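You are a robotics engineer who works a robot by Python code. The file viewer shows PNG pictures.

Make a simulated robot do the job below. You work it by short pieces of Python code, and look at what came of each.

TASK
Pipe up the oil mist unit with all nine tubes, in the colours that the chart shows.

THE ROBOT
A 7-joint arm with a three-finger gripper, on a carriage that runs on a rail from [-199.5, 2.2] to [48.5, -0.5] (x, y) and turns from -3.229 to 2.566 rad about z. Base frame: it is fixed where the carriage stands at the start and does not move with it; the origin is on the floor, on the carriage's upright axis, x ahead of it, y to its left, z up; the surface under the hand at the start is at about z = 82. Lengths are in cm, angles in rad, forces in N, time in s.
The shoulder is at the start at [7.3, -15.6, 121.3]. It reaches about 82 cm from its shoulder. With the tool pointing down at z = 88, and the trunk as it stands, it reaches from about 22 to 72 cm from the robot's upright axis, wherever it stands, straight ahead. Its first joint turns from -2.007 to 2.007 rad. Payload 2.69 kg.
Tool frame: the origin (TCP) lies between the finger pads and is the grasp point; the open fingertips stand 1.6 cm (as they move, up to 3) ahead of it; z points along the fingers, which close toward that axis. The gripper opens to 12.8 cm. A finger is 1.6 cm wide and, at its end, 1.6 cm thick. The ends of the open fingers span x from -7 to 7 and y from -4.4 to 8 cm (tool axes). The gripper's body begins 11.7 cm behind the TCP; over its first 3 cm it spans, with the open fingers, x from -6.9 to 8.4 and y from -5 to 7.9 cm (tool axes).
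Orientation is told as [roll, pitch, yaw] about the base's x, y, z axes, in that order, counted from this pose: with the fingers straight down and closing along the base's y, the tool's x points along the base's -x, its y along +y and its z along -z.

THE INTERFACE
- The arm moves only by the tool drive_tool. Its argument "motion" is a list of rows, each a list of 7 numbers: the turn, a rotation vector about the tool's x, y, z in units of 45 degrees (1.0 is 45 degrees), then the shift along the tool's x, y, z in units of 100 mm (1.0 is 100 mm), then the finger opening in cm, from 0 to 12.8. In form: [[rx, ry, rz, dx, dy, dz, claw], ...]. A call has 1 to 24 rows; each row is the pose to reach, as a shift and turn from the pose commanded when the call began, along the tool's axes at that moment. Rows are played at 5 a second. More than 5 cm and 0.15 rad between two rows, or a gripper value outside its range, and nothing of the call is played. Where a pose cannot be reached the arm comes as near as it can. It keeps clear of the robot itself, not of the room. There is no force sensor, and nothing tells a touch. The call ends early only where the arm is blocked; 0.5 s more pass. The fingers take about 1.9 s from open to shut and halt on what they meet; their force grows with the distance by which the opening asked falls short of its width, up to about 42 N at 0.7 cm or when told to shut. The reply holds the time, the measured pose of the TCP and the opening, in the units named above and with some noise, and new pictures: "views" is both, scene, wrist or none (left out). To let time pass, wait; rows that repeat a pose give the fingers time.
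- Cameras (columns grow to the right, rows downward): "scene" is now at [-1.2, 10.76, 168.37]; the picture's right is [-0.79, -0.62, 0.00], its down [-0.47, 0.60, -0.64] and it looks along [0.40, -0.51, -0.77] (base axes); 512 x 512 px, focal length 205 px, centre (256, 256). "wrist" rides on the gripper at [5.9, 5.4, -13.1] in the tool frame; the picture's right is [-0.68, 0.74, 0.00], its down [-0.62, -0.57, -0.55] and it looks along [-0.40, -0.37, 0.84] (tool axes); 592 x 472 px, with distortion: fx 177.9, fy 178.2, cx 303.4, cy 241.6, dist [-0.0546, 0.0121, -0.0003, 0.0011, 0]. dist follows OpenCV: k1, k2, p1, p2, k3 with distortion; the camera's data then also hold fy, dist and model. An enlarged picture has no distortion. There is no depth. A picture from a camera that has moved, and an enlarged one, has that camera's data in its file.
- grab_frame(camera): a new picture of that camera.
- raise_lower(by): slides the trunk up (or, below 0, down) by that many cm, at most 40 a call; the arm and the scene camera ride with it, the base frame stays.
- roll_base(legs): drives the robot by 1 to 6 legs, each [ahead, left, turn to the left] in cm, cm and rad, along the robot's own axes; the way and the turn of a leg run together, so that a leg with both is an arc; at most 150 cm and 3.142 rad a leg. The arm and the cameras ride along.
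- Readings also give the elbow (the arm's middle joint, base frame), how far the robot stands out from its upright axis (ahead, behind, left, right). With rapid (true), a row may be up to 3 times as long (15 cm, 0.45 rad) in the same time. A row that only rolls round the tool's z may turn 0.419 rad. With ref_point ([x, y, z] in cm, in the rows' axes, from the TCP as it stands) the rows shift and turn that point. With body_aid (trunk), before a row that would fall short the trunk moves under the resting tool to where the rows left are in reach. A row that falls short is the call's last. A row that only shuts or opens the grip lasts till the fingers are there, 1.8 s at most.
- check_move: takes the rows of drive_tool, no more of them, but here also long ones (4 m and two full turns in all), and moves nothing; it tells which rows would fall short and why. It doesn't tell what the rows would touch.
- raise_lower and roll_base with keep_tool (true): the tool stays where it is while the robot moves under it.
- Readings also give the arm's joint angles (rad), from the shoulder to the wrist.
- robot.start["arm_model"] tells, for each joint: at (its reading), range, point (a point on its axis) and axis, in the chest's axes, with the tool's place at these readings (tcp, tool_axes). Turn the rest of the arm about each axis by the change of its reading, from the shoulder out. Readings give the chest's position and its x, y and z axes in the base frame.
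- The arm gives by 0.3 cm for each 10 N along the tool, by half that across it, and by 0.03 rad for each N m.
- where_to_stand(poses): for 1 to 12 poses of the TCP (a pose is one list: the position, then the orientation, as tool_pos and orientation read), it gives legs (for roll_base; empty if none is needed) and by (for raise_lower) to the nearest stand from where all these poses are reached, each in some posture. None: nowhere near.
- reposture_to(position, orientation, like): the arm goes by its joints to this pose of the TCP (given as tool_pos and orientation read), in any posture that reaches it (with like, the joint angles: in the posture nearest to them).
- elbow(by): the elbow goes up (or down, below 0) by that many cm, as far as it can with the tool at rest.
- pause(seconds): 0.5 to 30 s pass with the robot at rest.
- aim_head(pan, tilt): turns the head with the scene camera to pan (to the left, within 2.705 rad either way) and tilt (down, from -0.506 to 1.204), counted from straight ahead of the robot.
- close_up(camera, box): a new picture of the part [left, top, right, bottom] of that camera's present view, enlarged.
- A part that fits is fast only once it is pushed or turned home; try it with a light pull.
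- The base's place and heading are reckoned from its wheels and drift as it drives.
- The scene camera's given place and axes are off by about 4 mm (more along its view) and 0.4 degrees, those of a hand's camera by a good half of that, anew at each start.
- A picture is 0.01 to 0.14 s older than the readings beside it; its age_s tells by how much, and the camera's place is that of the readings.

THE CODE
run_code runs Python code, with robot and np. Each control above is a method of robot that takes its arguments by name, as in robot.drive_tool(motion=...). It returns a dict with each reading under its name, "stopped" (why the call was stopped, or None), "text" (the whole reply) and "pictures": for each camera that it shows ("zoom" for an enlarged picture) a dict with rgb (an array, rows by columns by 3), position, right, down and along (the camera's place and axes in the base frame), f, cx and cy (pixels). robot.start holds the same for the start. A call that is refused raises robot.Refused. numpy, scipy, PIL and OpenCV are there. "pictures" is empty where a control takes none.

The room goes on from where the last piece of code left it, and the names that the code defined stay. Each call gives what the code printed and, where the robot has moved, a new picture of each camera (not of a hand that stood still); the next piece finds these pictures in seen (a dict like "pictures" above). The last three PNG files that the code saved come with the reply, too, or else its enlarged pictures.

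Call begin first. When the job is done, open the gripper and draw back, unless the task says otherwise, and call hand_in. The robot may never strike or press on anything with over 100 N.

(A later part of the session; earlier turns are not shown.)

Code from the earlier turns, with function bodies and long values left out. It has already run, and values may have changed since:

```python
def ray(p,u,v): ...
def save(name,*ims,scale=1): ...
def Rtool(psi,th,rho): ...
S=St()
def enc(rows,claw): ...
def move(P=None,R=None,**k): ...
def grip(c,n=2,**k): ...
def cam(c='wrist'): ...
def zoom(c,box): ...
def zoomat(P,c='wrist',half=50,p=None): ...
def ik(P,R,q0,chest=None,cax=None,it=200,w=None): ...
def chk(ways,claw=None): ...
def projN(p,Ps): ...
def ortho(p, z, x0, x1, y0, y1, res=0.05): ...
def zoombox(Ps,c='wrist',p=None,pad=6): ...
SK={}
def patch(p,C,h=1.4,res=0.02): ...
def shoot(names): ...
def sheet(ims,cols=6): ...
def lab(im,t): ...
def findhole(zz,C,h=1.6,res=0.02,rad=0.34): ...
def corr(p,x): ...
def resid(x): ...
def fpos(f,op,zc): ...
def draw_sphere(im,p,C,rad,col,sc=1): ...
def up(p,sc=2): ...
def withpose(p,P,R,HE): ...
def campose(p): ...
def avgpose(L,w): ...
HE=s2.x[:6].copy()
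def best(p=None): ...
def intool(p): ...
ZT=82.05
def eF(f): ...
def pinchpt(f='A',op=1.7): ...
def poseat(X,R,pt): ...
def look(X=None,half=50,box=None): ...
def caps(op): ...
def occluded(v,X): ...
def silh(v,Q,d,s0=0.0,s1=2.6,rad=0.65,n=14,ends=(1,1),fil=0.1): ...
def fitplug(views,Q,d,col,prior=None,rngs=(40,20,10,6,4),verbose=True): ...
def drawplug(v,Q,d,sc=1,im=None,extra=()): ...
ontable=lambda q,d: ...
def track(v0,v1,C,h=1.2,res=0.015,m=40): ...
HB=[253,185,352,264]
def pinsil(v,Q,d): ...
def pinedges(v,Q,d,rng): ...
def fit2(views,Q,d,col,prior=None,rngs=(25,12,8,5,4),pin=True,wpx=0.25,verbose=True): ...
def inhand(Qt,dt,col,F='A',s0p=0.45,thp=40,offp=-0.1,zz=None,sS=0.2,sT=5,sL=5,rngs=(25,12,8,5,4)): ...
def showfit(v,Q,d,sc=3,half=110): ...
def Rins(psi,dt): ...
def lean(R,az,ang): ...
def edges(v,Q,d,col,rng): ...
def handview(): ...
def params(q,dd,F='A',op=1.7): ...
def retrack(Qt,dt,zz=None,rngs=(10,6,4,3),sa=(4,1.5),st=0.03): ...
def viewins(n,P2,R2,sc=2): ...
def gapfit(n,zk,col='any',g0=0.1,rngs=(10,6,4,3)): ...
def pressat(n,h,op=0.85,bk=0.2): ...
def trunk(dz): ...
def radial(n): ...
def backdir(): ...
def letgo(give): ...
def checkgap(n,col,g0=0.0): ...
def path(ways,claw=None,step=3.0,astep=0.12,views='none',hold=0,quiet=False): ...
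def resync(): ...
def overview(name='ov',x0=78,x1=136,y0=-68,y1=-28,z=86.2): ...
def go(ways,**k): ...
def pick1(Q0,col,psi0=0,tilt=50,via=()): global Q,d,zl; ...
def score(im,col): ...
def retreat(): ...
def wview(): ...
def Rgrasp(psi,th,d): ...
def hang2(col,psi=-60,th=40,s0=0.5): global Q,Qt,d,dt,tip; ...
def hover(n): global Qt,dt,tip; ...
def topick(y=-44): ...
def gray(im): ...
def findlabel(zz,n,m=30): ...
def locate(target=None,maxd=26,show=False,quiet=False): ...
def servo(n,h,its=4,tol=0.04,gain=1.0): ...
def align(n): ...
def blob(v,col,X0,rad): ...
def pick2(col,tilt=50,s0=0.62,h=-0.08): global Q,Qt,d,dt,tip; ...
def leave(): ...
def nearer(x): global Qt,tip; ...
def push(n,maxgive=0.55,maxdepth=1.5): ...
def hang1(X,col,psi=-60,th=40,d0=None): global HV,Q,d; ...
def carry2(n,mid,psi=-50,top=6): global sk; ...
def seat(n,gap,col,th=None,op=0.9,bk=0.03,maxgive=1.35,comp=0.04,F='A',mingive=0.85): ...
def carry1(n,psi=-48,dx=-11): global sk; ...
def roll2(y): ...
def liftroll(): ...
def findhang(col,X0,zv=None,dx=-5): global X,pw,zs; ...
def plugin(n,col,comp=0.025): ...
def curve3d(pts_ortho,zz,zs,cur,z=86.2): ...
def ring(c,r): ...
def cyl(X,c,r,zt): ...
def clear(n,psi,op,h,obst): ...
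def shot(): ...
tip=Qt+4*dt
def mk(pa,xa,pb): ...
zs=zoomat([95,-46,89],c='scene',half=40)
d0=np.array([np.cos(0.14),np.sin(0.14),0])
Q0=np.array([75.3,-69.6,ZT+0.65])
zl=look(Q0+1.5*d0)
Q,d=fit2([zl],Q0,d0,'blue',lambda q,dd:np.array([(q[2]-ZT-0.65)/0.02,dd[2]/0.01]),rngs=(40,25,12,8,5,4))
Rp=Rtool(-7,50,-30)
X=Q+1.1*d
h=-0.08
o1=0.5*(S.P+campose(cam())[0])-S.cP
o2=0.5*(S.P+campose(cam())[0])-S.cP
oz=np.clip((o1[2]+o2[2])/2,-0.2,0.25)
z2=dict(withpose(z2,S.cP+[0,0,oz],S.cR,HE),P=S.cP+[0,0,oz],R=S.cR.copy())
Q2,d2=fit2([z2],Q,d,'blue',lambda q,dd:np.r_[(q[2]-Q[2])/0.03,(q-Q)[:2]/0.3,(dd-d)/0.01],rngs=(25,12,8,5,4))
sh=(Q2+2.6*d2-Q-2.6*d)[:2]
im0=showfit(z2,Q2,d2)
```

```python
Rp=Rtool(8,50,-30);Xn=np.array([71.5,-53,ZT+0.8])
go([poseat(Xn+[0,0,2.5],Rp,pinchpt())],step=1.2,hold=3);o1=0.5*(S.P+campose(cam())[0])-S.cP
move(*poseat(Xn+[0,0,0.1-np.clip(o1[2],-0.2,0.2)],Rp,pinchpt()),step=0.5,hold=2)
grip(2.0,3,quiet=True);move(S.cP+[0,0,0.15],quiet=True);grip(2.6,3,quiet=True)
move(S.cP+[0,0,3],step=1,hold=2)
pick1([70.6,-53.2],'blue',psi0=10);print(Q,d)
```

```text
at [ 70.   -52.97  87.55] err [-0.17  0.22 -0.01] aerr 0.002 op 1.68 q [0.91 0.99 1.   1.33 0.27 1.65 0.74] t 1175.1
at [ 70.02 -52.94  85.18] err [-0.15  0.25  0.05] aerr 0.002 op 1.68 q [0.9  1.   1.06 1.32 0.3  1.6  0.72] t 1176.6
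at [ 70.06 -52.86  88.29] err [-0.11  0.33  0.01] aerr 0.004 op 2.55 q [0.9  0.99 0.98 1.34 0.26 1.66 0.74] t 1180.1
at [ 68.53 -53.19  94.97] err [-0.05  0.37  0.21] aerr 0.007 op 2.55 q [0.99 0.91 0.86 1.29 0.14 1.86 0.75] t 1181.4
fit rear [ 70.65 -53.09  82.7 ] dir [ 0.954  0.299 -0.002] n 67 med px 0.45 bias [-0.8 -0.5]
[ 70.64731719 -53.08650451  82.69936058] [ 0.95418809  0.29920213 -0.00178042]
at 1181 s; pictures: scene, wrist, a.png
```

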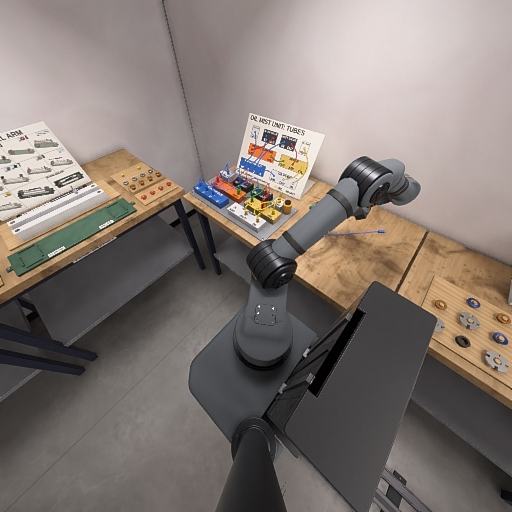

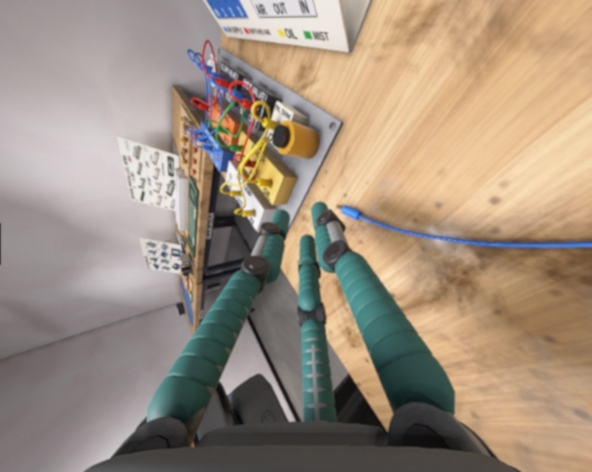

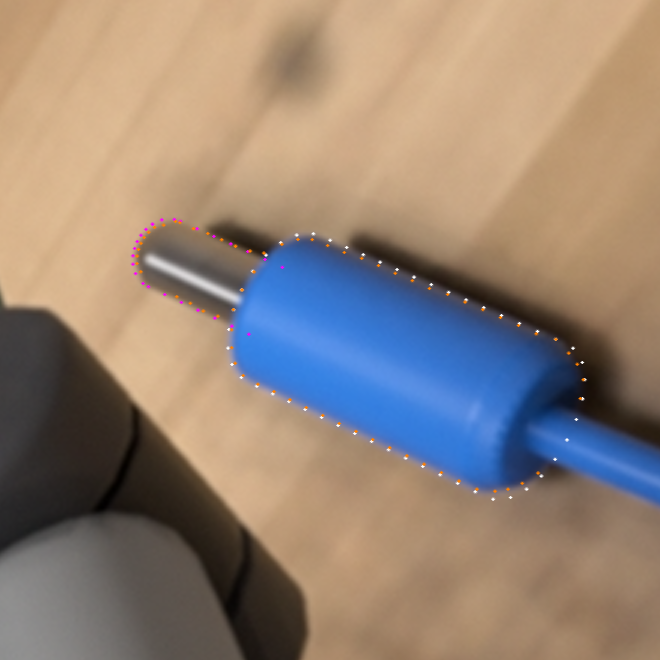

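```python
pick2('blue');nearer(0.1)
```

```text
fit rear [ 70.7  -53.17  82.7 ] dir [ 0.954  0.3   -0.002] n 30 med px 0.34 bias [-0.2 -0.2]
shift [ 0.06 -0.08] oz 0.11
at [ 69.9  -53.05  85.11] err [-0.11  0.33  0.24] aerr 0.008 op 1.91 q [1.02 0.81 1.12 1.19 0.17 1.74 0.66] t 1187.8
at [ 69.87 -53.13  85.03] err [-0.14  0.25  0.16] aerr 0.006 op 1.7 q [1.03 0.81 1.12 1.18 0.16 1.74 0.66] t 1189.4
fit rear [-1.11  0.66  2.4 ] dir [ 0.534 -0.348  0.77 ] n 35 med px 0.37 bias [-1.  -0.1]
theta 39.6 lat -2.0 s0 0.34 off -0.33 side 0.00 tip [ 1.03 -0.73  5.48]
fit rear [-1.12  0.66  2.39] dir [ 0.539 -0.347  0.768] n 35 med px 0.39 bias [-0.6 -0.1]
theta 39.8 lat -1.8 s0 0.35 off -0.32 side 0.00 tip [ 1.04 -0.73  5.46]
at 1191 s; pictures: scene, wrist, b.png
```

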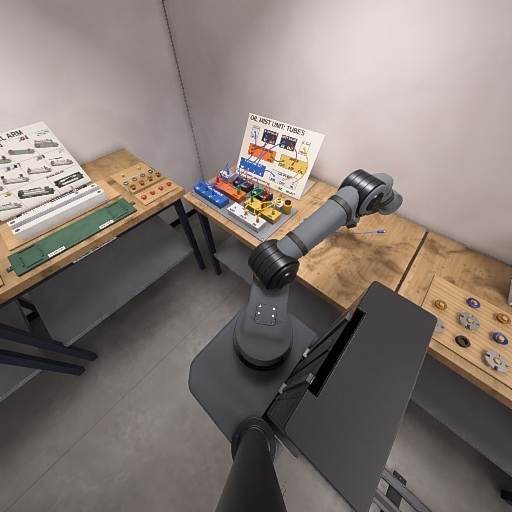

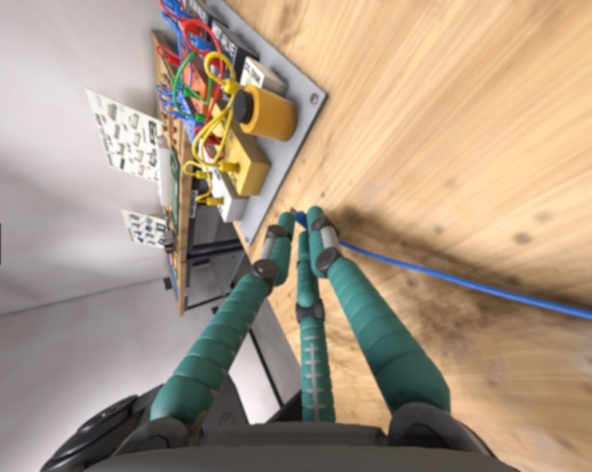

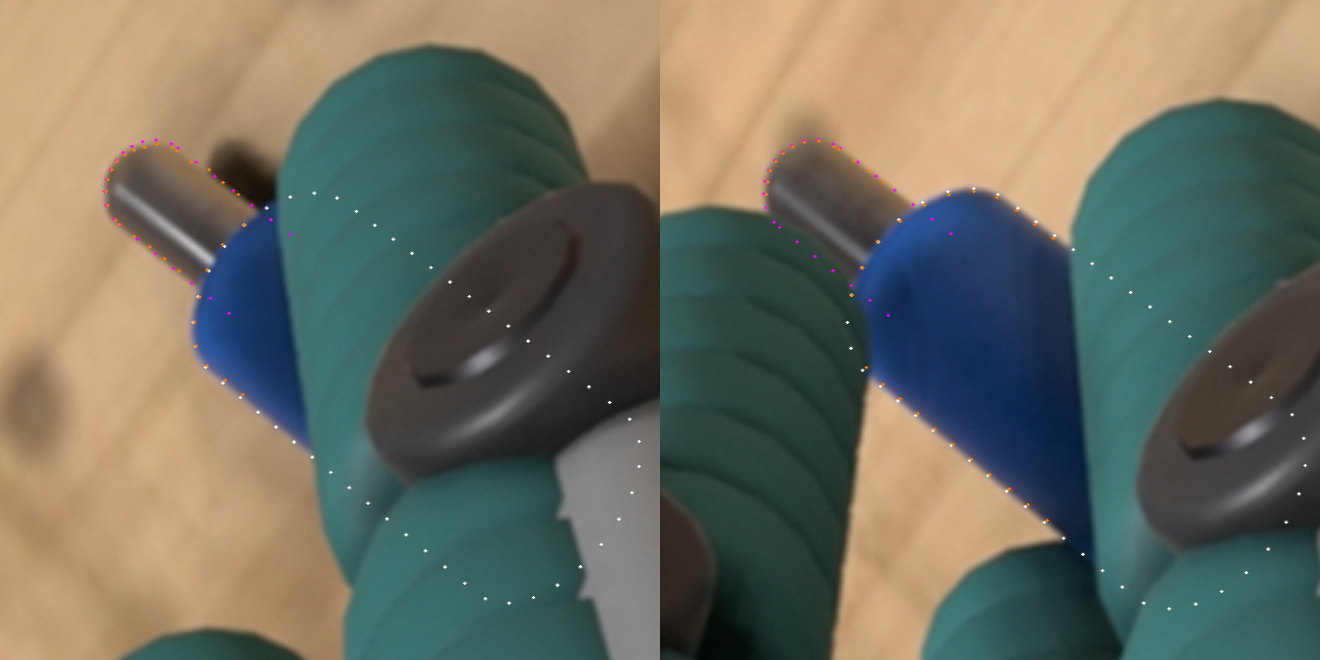

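```python
liftroll()
carry1('man3',psi=-48,dx=-9)
```

```text
at [ 60.96 -50.95 122.11] err [-0.05  0.43  0.11] aerr 0.007 op 1.7 q [0.86 1.42 0.09 1.5  0.39 1.83 1.53] t 1195.3
at [ 99.92 -24.76 118.97] err [-0.08  0.24 -0.03] aerr 0.003 op 1.7 q [ 0.1   0.55 -0.25  1.75 -0.26  1.11  0.16] t 1205.5
at [110.83 -37.2   93.12] err [-0.16  0.44 -0.32] aerr 0.005 op 1.7 q [-0.13  0.83  0.6   1.74 -0.71  0.16  1.3 ] t 1213.5
theta 40.0 lat -1.6 s0 0.42 off -0.27 side 0.05 tip [ 1.07 -0.68  5.36]
locate ['man3', 'Lman3', 'Lman2', 'Lman1', 'pumpAIR', 'LpumpAIR', 'LmanIN', 'LpumpOUT', 'LmistIN'] dP vs cmd [-0.15  0.38 -0.3 ] rot [-0.0067 -0.0072 -0.0081] res [0.2 0.7 1.3 0.5 1.8 0.9 0.3 0.8 1.1]
[-0.11  0.35  2.03]
at 1216 s; pictures: scene, wrist, loc.png, a.png
```

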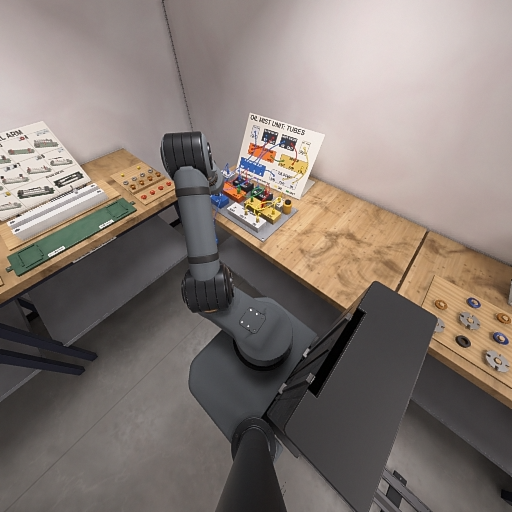

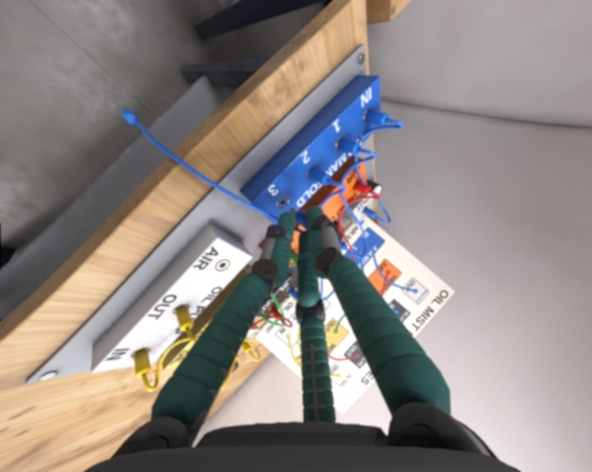

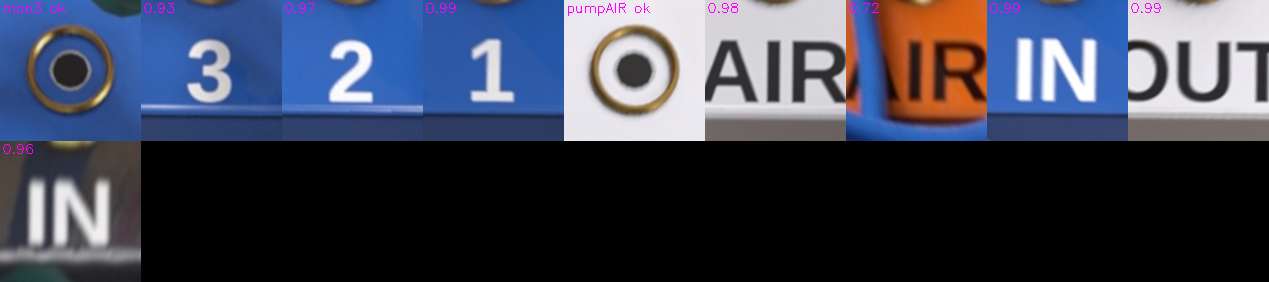

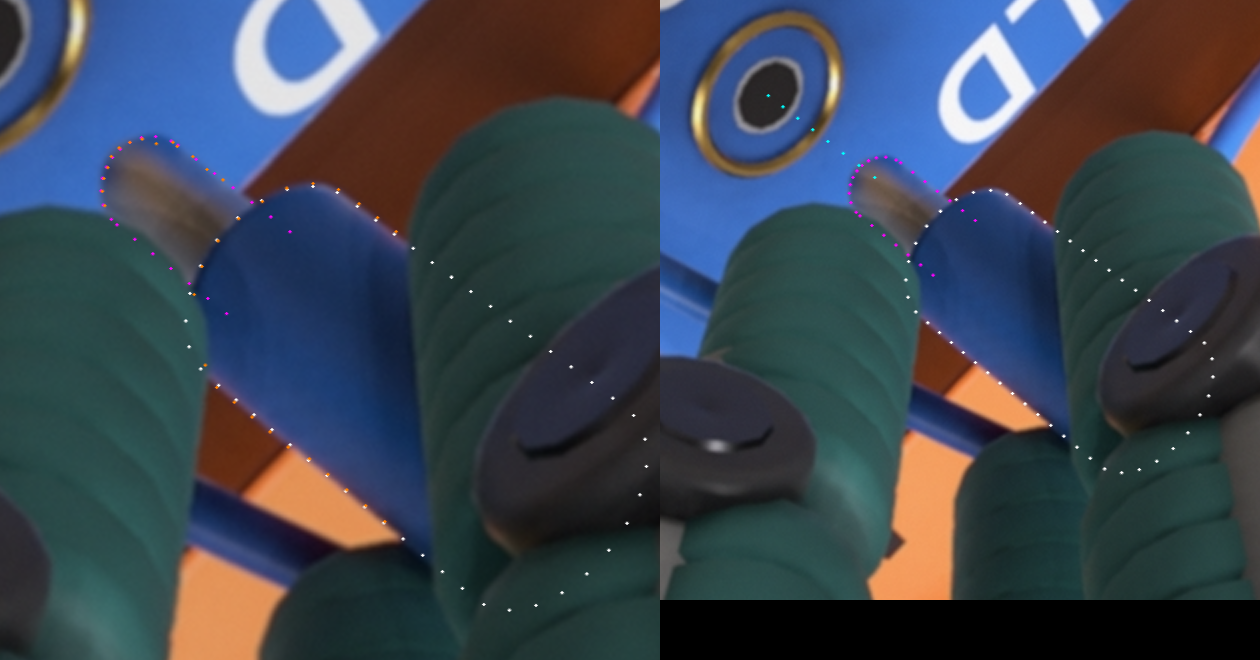

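```python
plugin('man3','any')
```

```text
servo 1.1 err [ 0.02 -0.02 -0.02] axis [ 0.5 -0.1] 9 True its 2
  servo 0.6 err [ 0.03  0.   -0.01] axis [ 0.6 -0.2] 9 True its 3
  tip [-0.09  0.05  0.33] want 0.34 give 0.05 1.7 9
  tip [ 0.09 -0.06  0.09] want 0.09 give 0.06 1.7 9
  tip [0.04 0.02 0.09] want 0.09 give 0.04 1.7 9
  tip [-0.   -0.01 -0.06] want -0.16 give 0.09 1.7 9
  tip [ 0.01 -0.06 -0.28] want -0.41 give 0.15 1.7 9
  tip [ 0.   -0.07 -0.45] want -0.66 give 0.18 1.7 9
  tip [ 0.01 -0.06 -0.8 ] want -0.96 give 0.27 1.7 9
  tip [ 0.01 -0.07 -0.87] want -1.26 give 0.45 1.7 9
  tip [ 0.01 -0.07 -0.95] want -1.56 give 0.67 1.7 8
  press start err [-0.01  0.02 -0.03] 9
  pinch bk 0.07 side 0.00 h 3.94 give 0.02 0.88 9
  pinch bk -0.00 side 0.01 h 3.67 give 0.02 0.88 9
  pinch bk 0.01 side -0.06 h 3.63 give 0.23 0.88 9
  pinch bk -0.09 side 0.06 h 3.60 give 0.42 0.88 9
  pinch bk -0.03 side 0.04 h 3.57 give 0.63 0.88 9
  pinch bk 0.01 side 0.08 h 3.53 give 0.73 0.88 9
  pinch bk -0.04 side 0.12 h 3.50 give 0.86 0.88 9
  pinch bk -0.00 side 0.13 h 3.43 give 1.02 0.88 8
  pinch bk 0.08 side 0.11 h 3.06 give 0.80 0.88 9
  pinch bk 0.09 side 0.10 h 3.02 give 0.94 0.88 8
man3 gap -0.09 tilt [0.4 0.6]
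at 1249 s; pictures: scene, wrist, push.png, seat.png, gap.png
```

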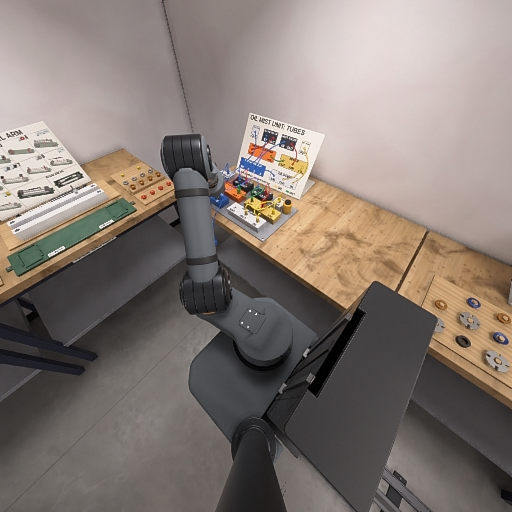

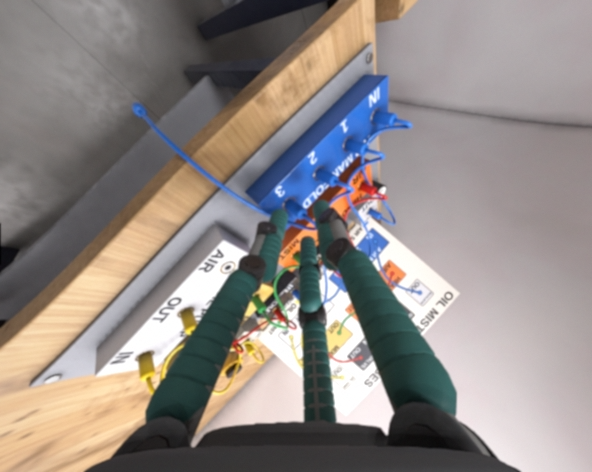

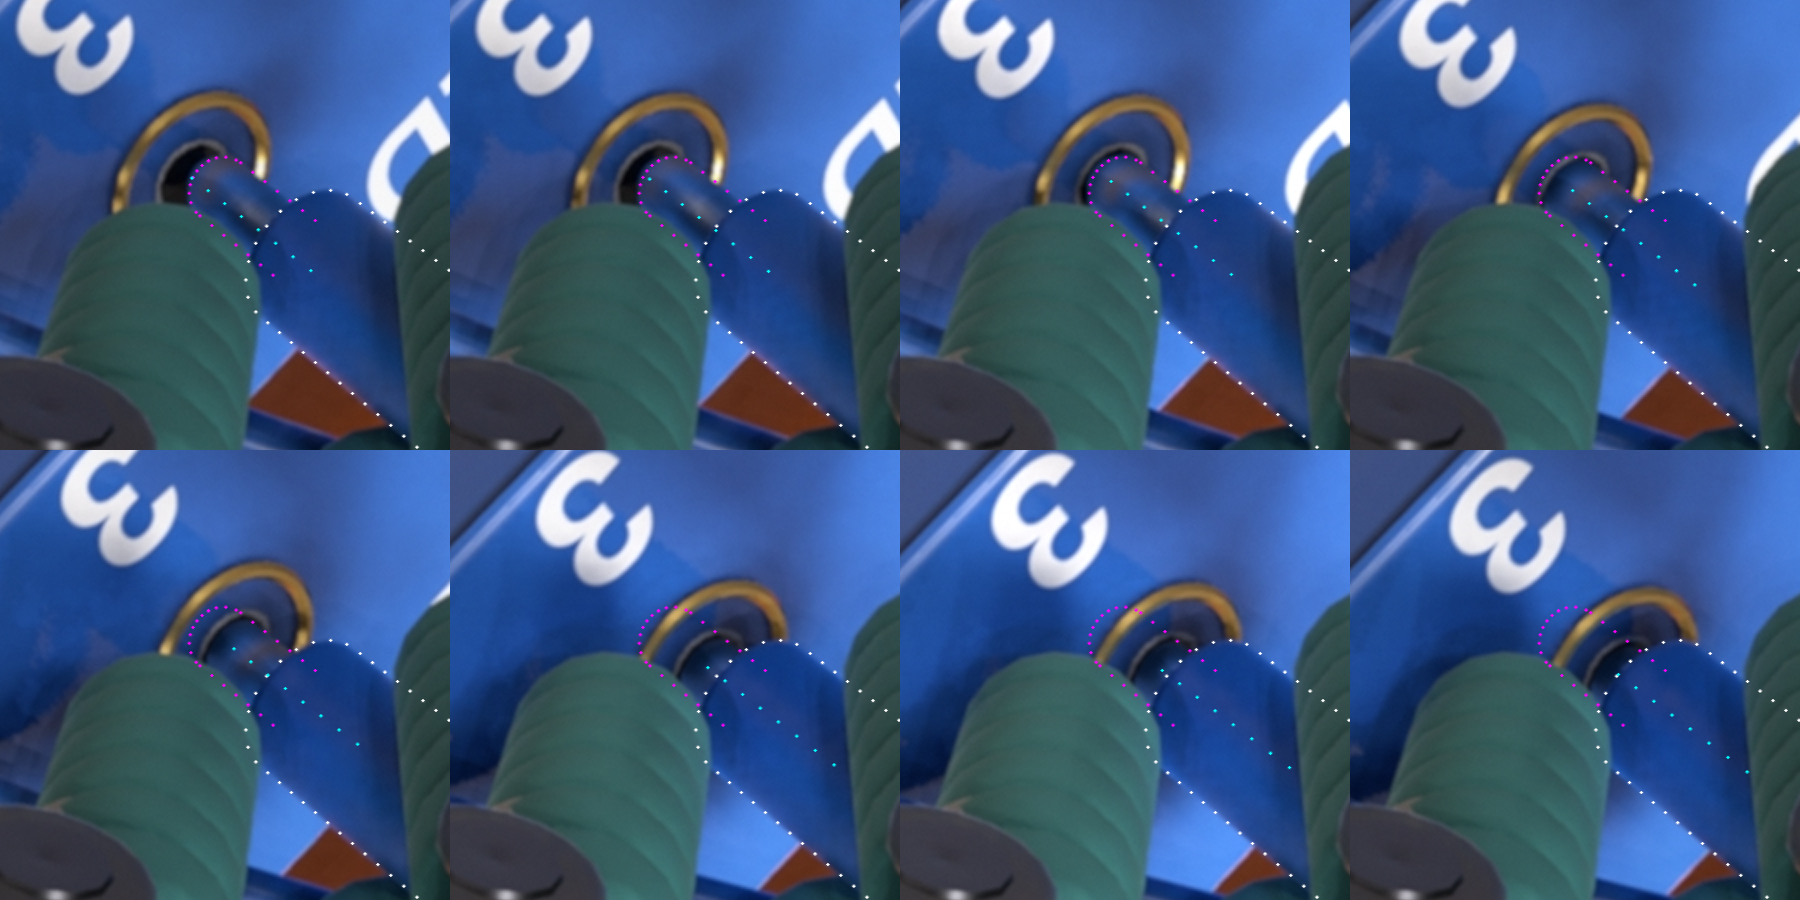

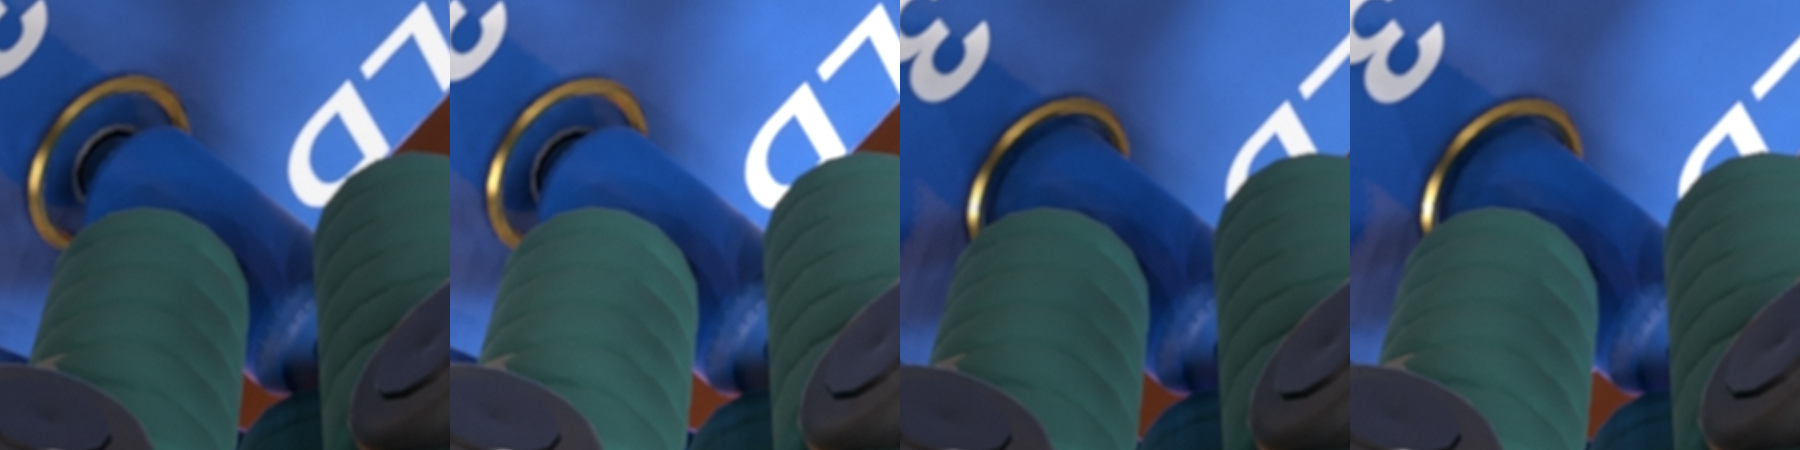

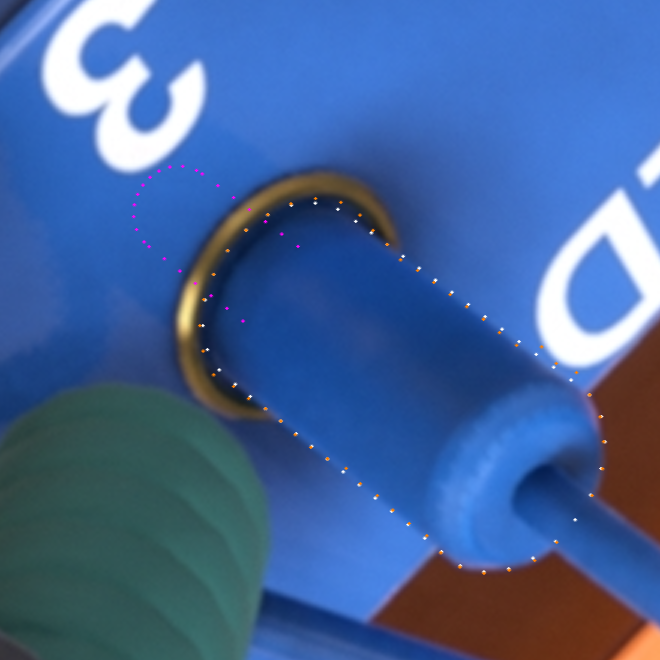

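```python
pw=wview();o,dd=ray(pw,139,110);X0=o+dd*(66.5-o[2])/dd[2];print(X0)
retreat()
if findhang('blue',X0,dx=-5):
    robot.pause(seconds=1)
    hang1(X,'blue',psi=-60);print(Q,d,S.q)
```

```text
[108.56139159 -28.11504624  66.5       ]
at [103.6  -18.58  83.51] err [0.04 0.42 0.01] aerr 0.003 op 3.56 q [-1.43  1.84  0.9   1.61 -1.67  0.46  2.44] t 1253.5
[108.47 -27.75  66.9 ] [0.05, 0.05]
fit rear [108.42 -27.66  68.13] dir [ 0.038 -0.006 -0.999] n 52 med px 0.23 bias [0.2 0.2]
fit rear [108.48 -28.07  67.63] dir [ 0.037 -0.002 -0.999] n 109 med px 0.32 bias [0.7 0.6]
[108.47664544 -28.07421193  67.62786955] [ 0.03680509 -0.00191636 -0.99932063] [-1.442  1.939  1.295  1.241 -1.831  0.386  2.601]
at 1257 s; pictures: scene, wrist, b.png, c.png
```

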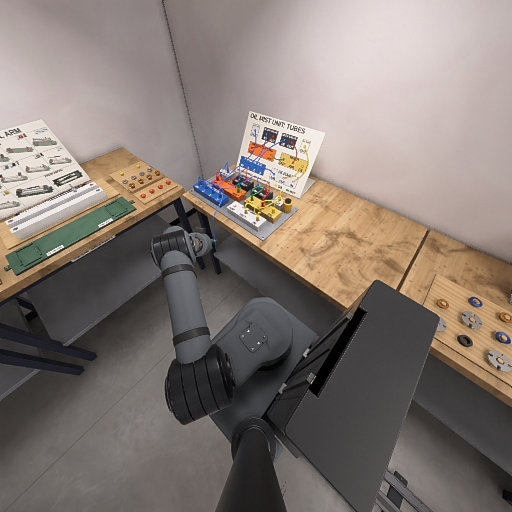

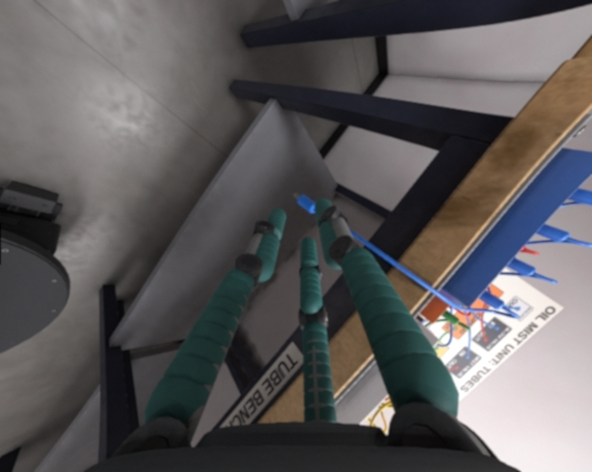

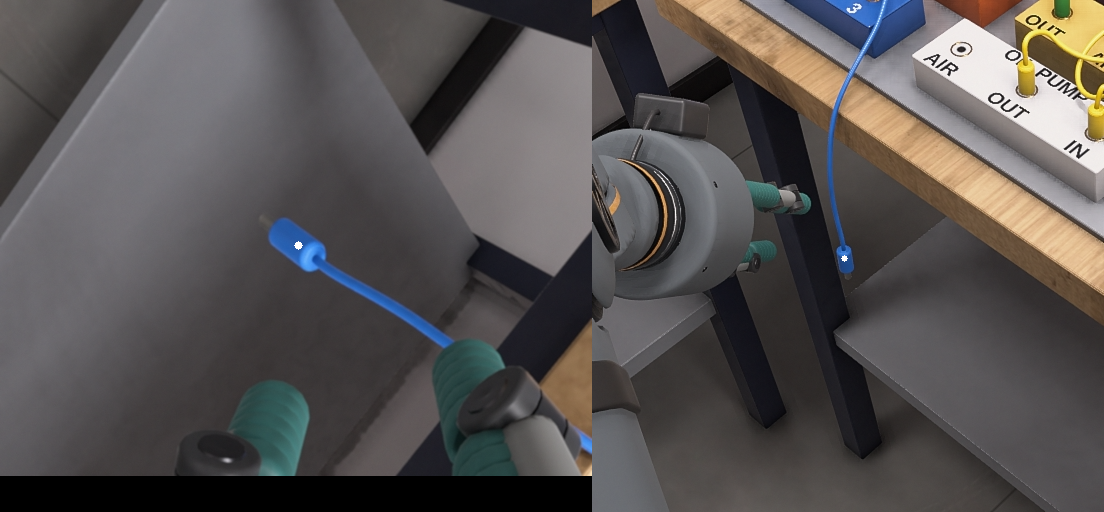

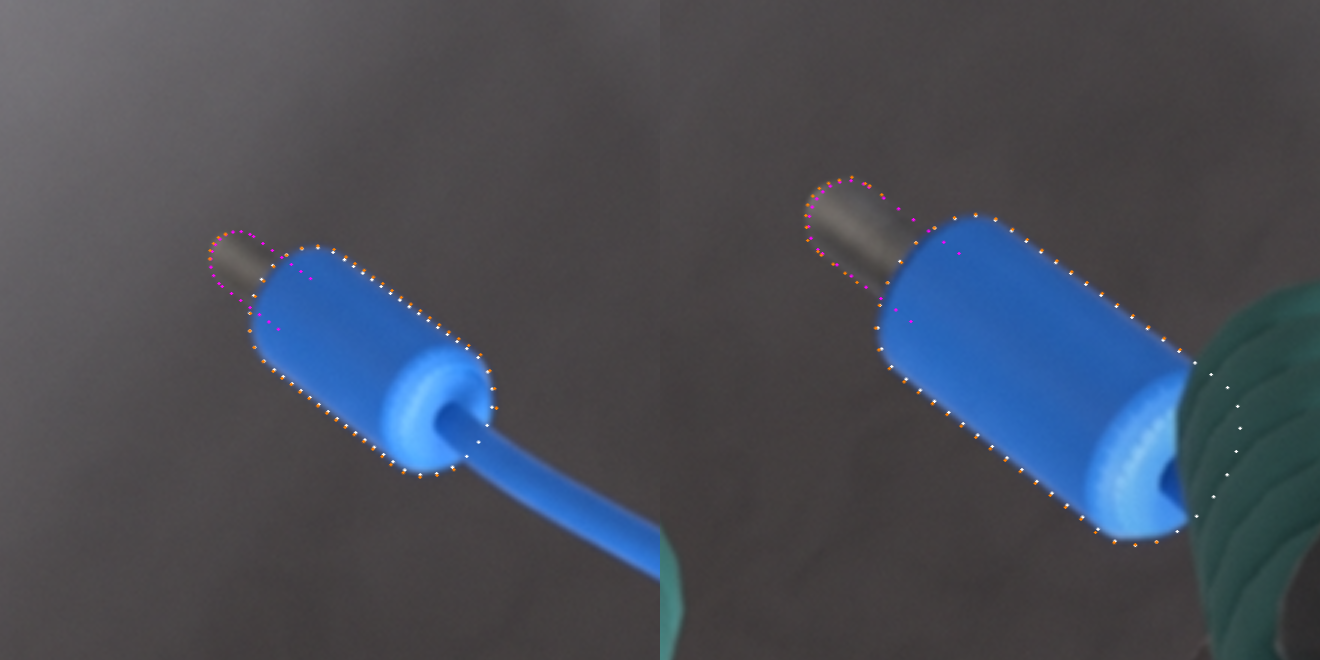

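```python
hang2('blue',psi=-60,s0=0.55)
```

```text
fit rear [108.57 -28.05  67.6 ] dir [ 0.033  0.012 -0.999] n 55 med px 0.39 bias [-0.3  0.2]
theta 40.7 lat 0.4 s0 0.60 off -0.17 side 0.19
corr [-0.05  0.24  0.07]
at [107.5  -26.05  68.36] err [-0.09  0.17 -0.08] aerr 0.006 op 1.7 q [-1.24  1.8   1.43  1.09 -1.81  0.34  2.55] t 1263.1
fit rear [-1.01  0.59  2.26] dir [ 0.615 -0.318  0.722] n 33 med px 0.57 bias [ 0.2 -0.2]
theta 43.8 lat 1.8 s0 0.37 off -0.11 side 0.02 tip [ 1.45 -0.68  5.15]
fit rear [-1.    0.58  2.25] dir [ 0.612 -0.318  0.724] n 34 med px 0.45 bias [-0.3 -0.1]
theta 43.6 lat 1.8 s0 0.38 off -0.10 side 0.01 tip [ 1.45 -0.69  5.14]
at 1263 s; pictures: scene, wrist, a.png
```

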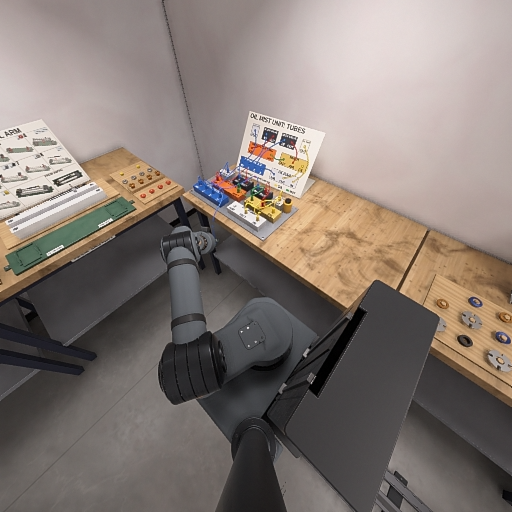

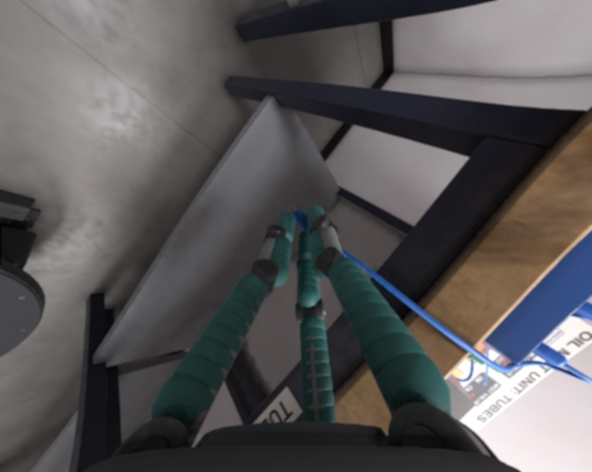

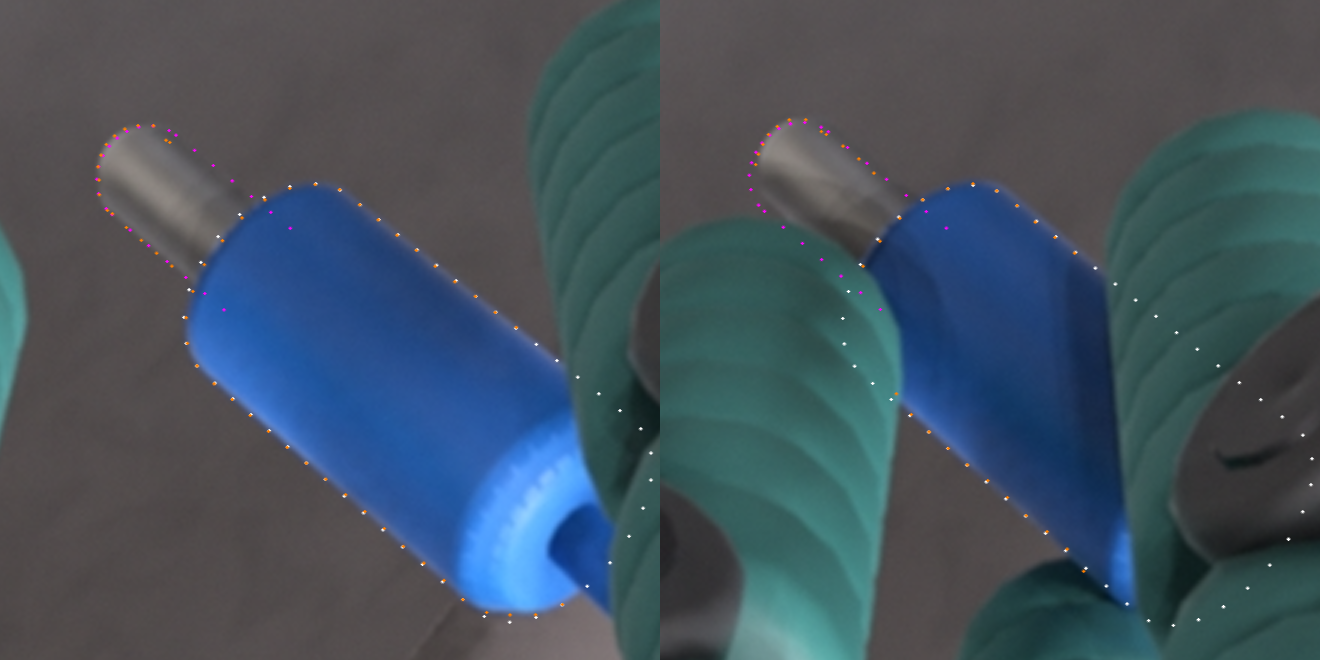

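```python
carry2('pumpAIR',[[105,-34,100],[103.5,-43,100],[103,-42,96]],psi=-55,top=5)
```

```text
at [101.22 -37.24  93.04] err [-0.03  0.16 -0.15] aerr 0.005 op 1.7 q [-0.72  1.62  0.64  1.7  -0.68  0.06  1.16] t 1273.8
theta 42.7 lat 2.1 s0 0.37 off -0.10 side 0.01 tip [ 1.42 -0.66  5.18]
locate ['pumpAIR', 'LpumpAIR', 'LpumpOUT', 'Lman3', 'LheadMIST', 'LpumpIN', 'Lman2', 'Lman1', 'LmanIN'] dP vs cmd [-0.08  0.17 -0.23] rot [-0.0009 -0.0073 -0.0067] res [1.1 0.6 1.7 1.3 2.  2.4 1.2 0.7 0.1]
[-0.02  0.12  2.09]
at 1274 s; pictures: scene, wrist, loc.png, a.png
```

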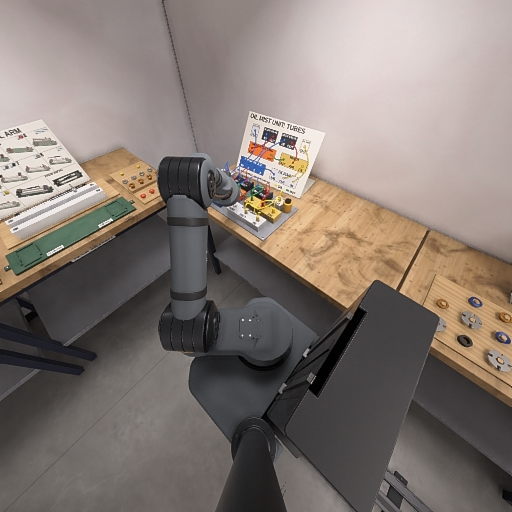

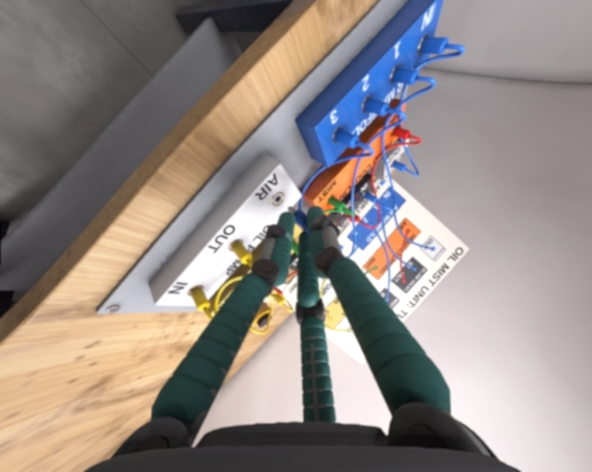

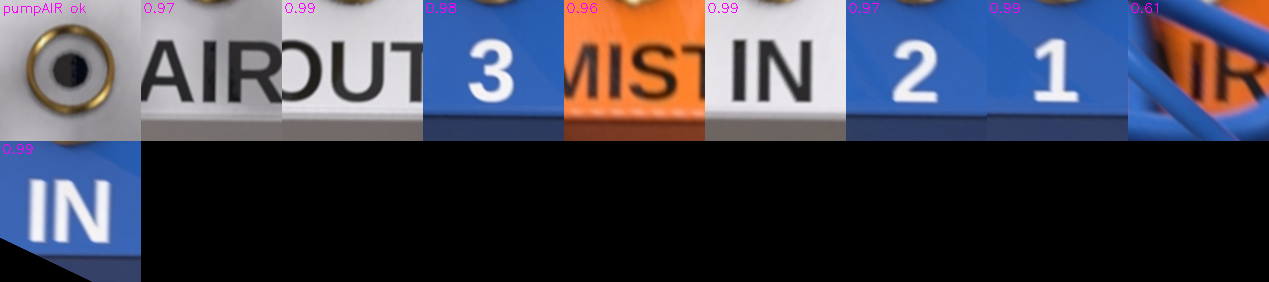

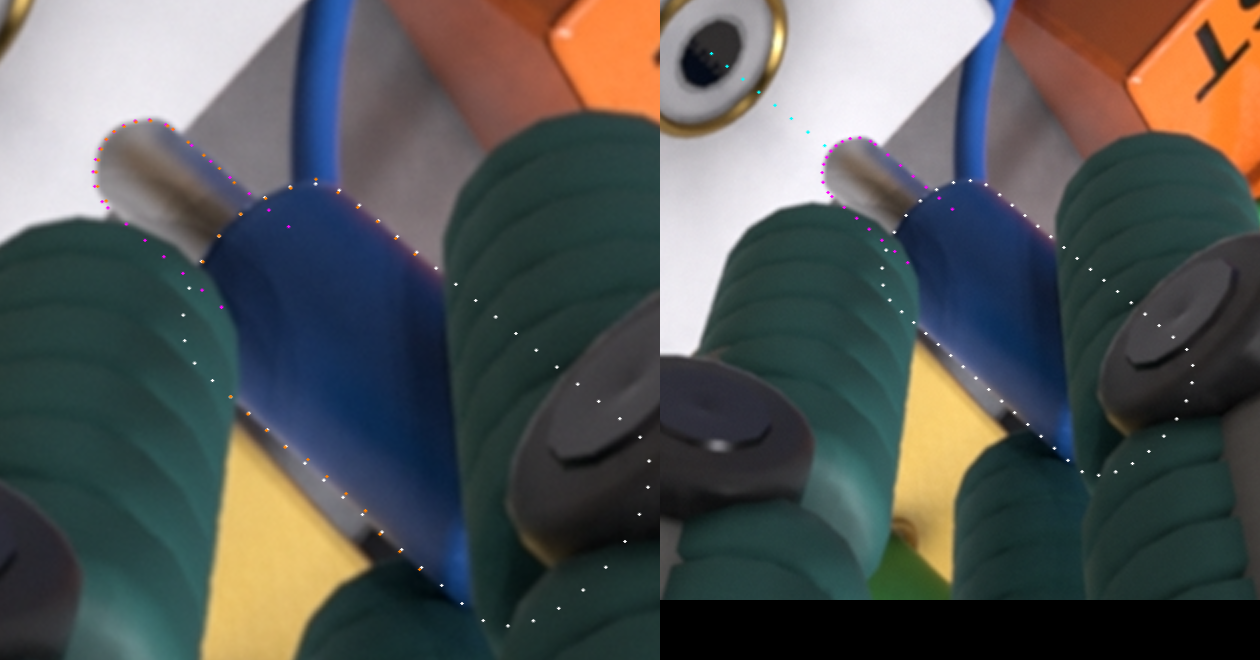

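```python
old=SK['pumpAIR'].copy()
for dv in ([0,0,0],[0,0,0.05],[-0.03,0,0.05],[0,0,0.1],[-0.04,-0.02,0.08]):
    SK['pumpAIR']=old+dv
    P2,R2,ob=locate('pumpAIR');print(dv,(P2+R2@tip-SK['pumpAIR']).round(3))
SK['pumpAIR']=old;save('a',viewins('pumpAIR',P2,R2))
```

```text
locate ['pumpAIR', 'LpumpAIR', 'LpumpOUT', 'Lman3', 'LheadMIST', 'LpumpIN', 'Lman2', 'Lman1', 'LmanIN'] dP vs cmd [-0.08  0.17 -0.23] rot [-0.0009 -0.0073 -0.0067] res [1.1 0.6 1.7 1.3 2.  2.4 1.2 0.7 0.1]
[0, 0, 0] [-0.016  0.12   2.086]
locate ['pumpAIR', 'LpumpAIR', 'LpumpOUT', 'Lman3', 'LheadMIST', 'LpumpIN', 'Lman2', 'Lman1', 'LmanIN'] dP vs cmd [-0.07  0.15 -0.2 ] rot [-0.0016 -0.0059 -0.0057] res [1.  0.5 1.  1.  1.5 1.8 1.1 0.6 0.3]
[0, 0, 0.05] [-0.011  0.103  2.066]
locate ['pumpAIR', 'LpumpAIR', 'LpumpOUT', 'Lman3', 'LheadMIST', 'LpumpIN', 'Lman2', 'Lman1', 'LmanIN'] dP vs cmd [-0.11  0.14 -0.21] rot [-0.0012 -0.0071 -0.0046] res [1.  0.5 0.8 0.9 1.8 1.7 0.9 0.6 0.2]
[-0.03, 0, 0.05] [-0.013  0.095  2.059]
locate ['pumpAIR', 'LpumpAIR', 'LpumpOUT', 'Lman3', 'LheadMIST', 'LpumpIN', 'Lman2', 'Lman1', 'LmanIN'] dP vs cmd [-0.07  0.13 -0.17] rot [-0.0026 -0.0049 -0.005 ] res [0.7 0.5 0.5 0.7 1.1 1.  1.1 0.5 0.3]
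[0, 0, 0.1] [-0.009  0.084  2.04 ]
locate ['pumpAIR', 'LpumpAIR', 'LpumpOUT', 'Lman3', 'LheadMIST', 'LpumpIN', 'Lman2', 'Lman1', 'LmanIN'] dP vs cmd [-0.12  0.12 -0.19] rot [-0.0024 -0.0068 -0.0033] res [0.6 0.6 0.3 0.6 1.5 1.  0.8 0.5 0.2]
[-0.04, -0.02, 0.08] [-0.011  0.092  2.047]
at 1274 s; pictures: a.png
```

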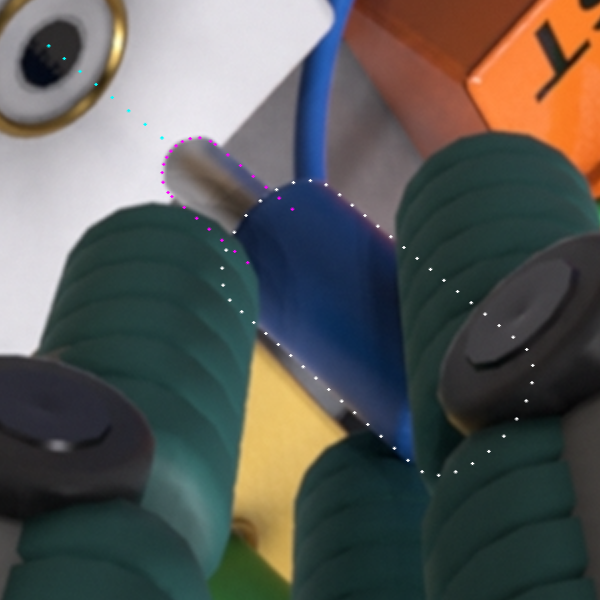

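```python
SK['pumpAIR']=old+[-0.02,-0.01,0.08]
plugin('pumpAIR','blue')
```

```text
servo 1.1 err [-0.02  0.06  0.06] axis [-0.  -0.1] 9 True its 1
  servo 0.6 err [ 0.02  0.03 -0.05] axis [ 0.  -0.1] 9 True its 5
  tip [-0.06 -0.06  0.37] want 0.30 give 0.00 1.7 7
  tip [-0.07 -0.07  0.19] want 0.05 give 0.00 1.7 7
  tip [-0.06  0.1   0.08] want 0.05 give 0.00 1.7 8
  tip [ 0.08 -0.07  0.05] want 0.05 give -0.08 1.7 8
  tip [0.07 0.09 0.07] want 0.05 give -0.13 1.7 8
  tip [-0.01  0.    0.05] want 0.05 give -0.10 1.7 8
  tip [-0.04  0.05 -0.22] want -0.20 give -0.20 1.7 8
  tip [-0.04  0.05 -0.35] want -0.45 give 0.08 1.7 8
  tip [-0.04  0.04 -0.48] want -0.70 give 0.15 1.7 8
  tip [-0.02  0.03 -0.76] want -1.00 give 0.20 1.7 7
  tip [-0.02  0.01 -0.87] want -1.30 give 0.23 1.7 7
  tip [ 0.04 -0.07 -0.96] want -1.60 give 0.59 1.7 6
  press start err [-0.03  0.02 -0.01] 8
  pinch bk 0.02 side -0.09 h 3.92 give 0.04 0.9 7
  pinch bk 0.04 side -0.05 h 3.86 give 0.22 0.91 7
  pinch bk -0.01 side -0.02 h 3.71 give 0.25 0.92 7
  pinch bk -0.01 side -0.01 h 3.62 give 0.49 0.92 7
  pinch bk 0.00 side -0.05 h 3.60 give 0.65 0.92 7
  pinch bk -0.01 side -0.06 h 3.56 give 0.77 0.97 6
  pinch bk -0.01 side -0.01 h 3.52 give 0.91 0.97 6
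  pinch bk 0.03 side 0.00 h 3.25 give 0.82 0.97 6
  pinch bk 0.06 side 0.01 h 3.10 give 0.82 0.97 6
  pinch bk 0.05 side 0.03 h 3.07 give 0.98 0.97 4
pumpAIR gap 0.04 tilt [ 0.1 -0.2]
at 1304 s; pictures: scene, wrist, push.png, seat.png, gap.png
```

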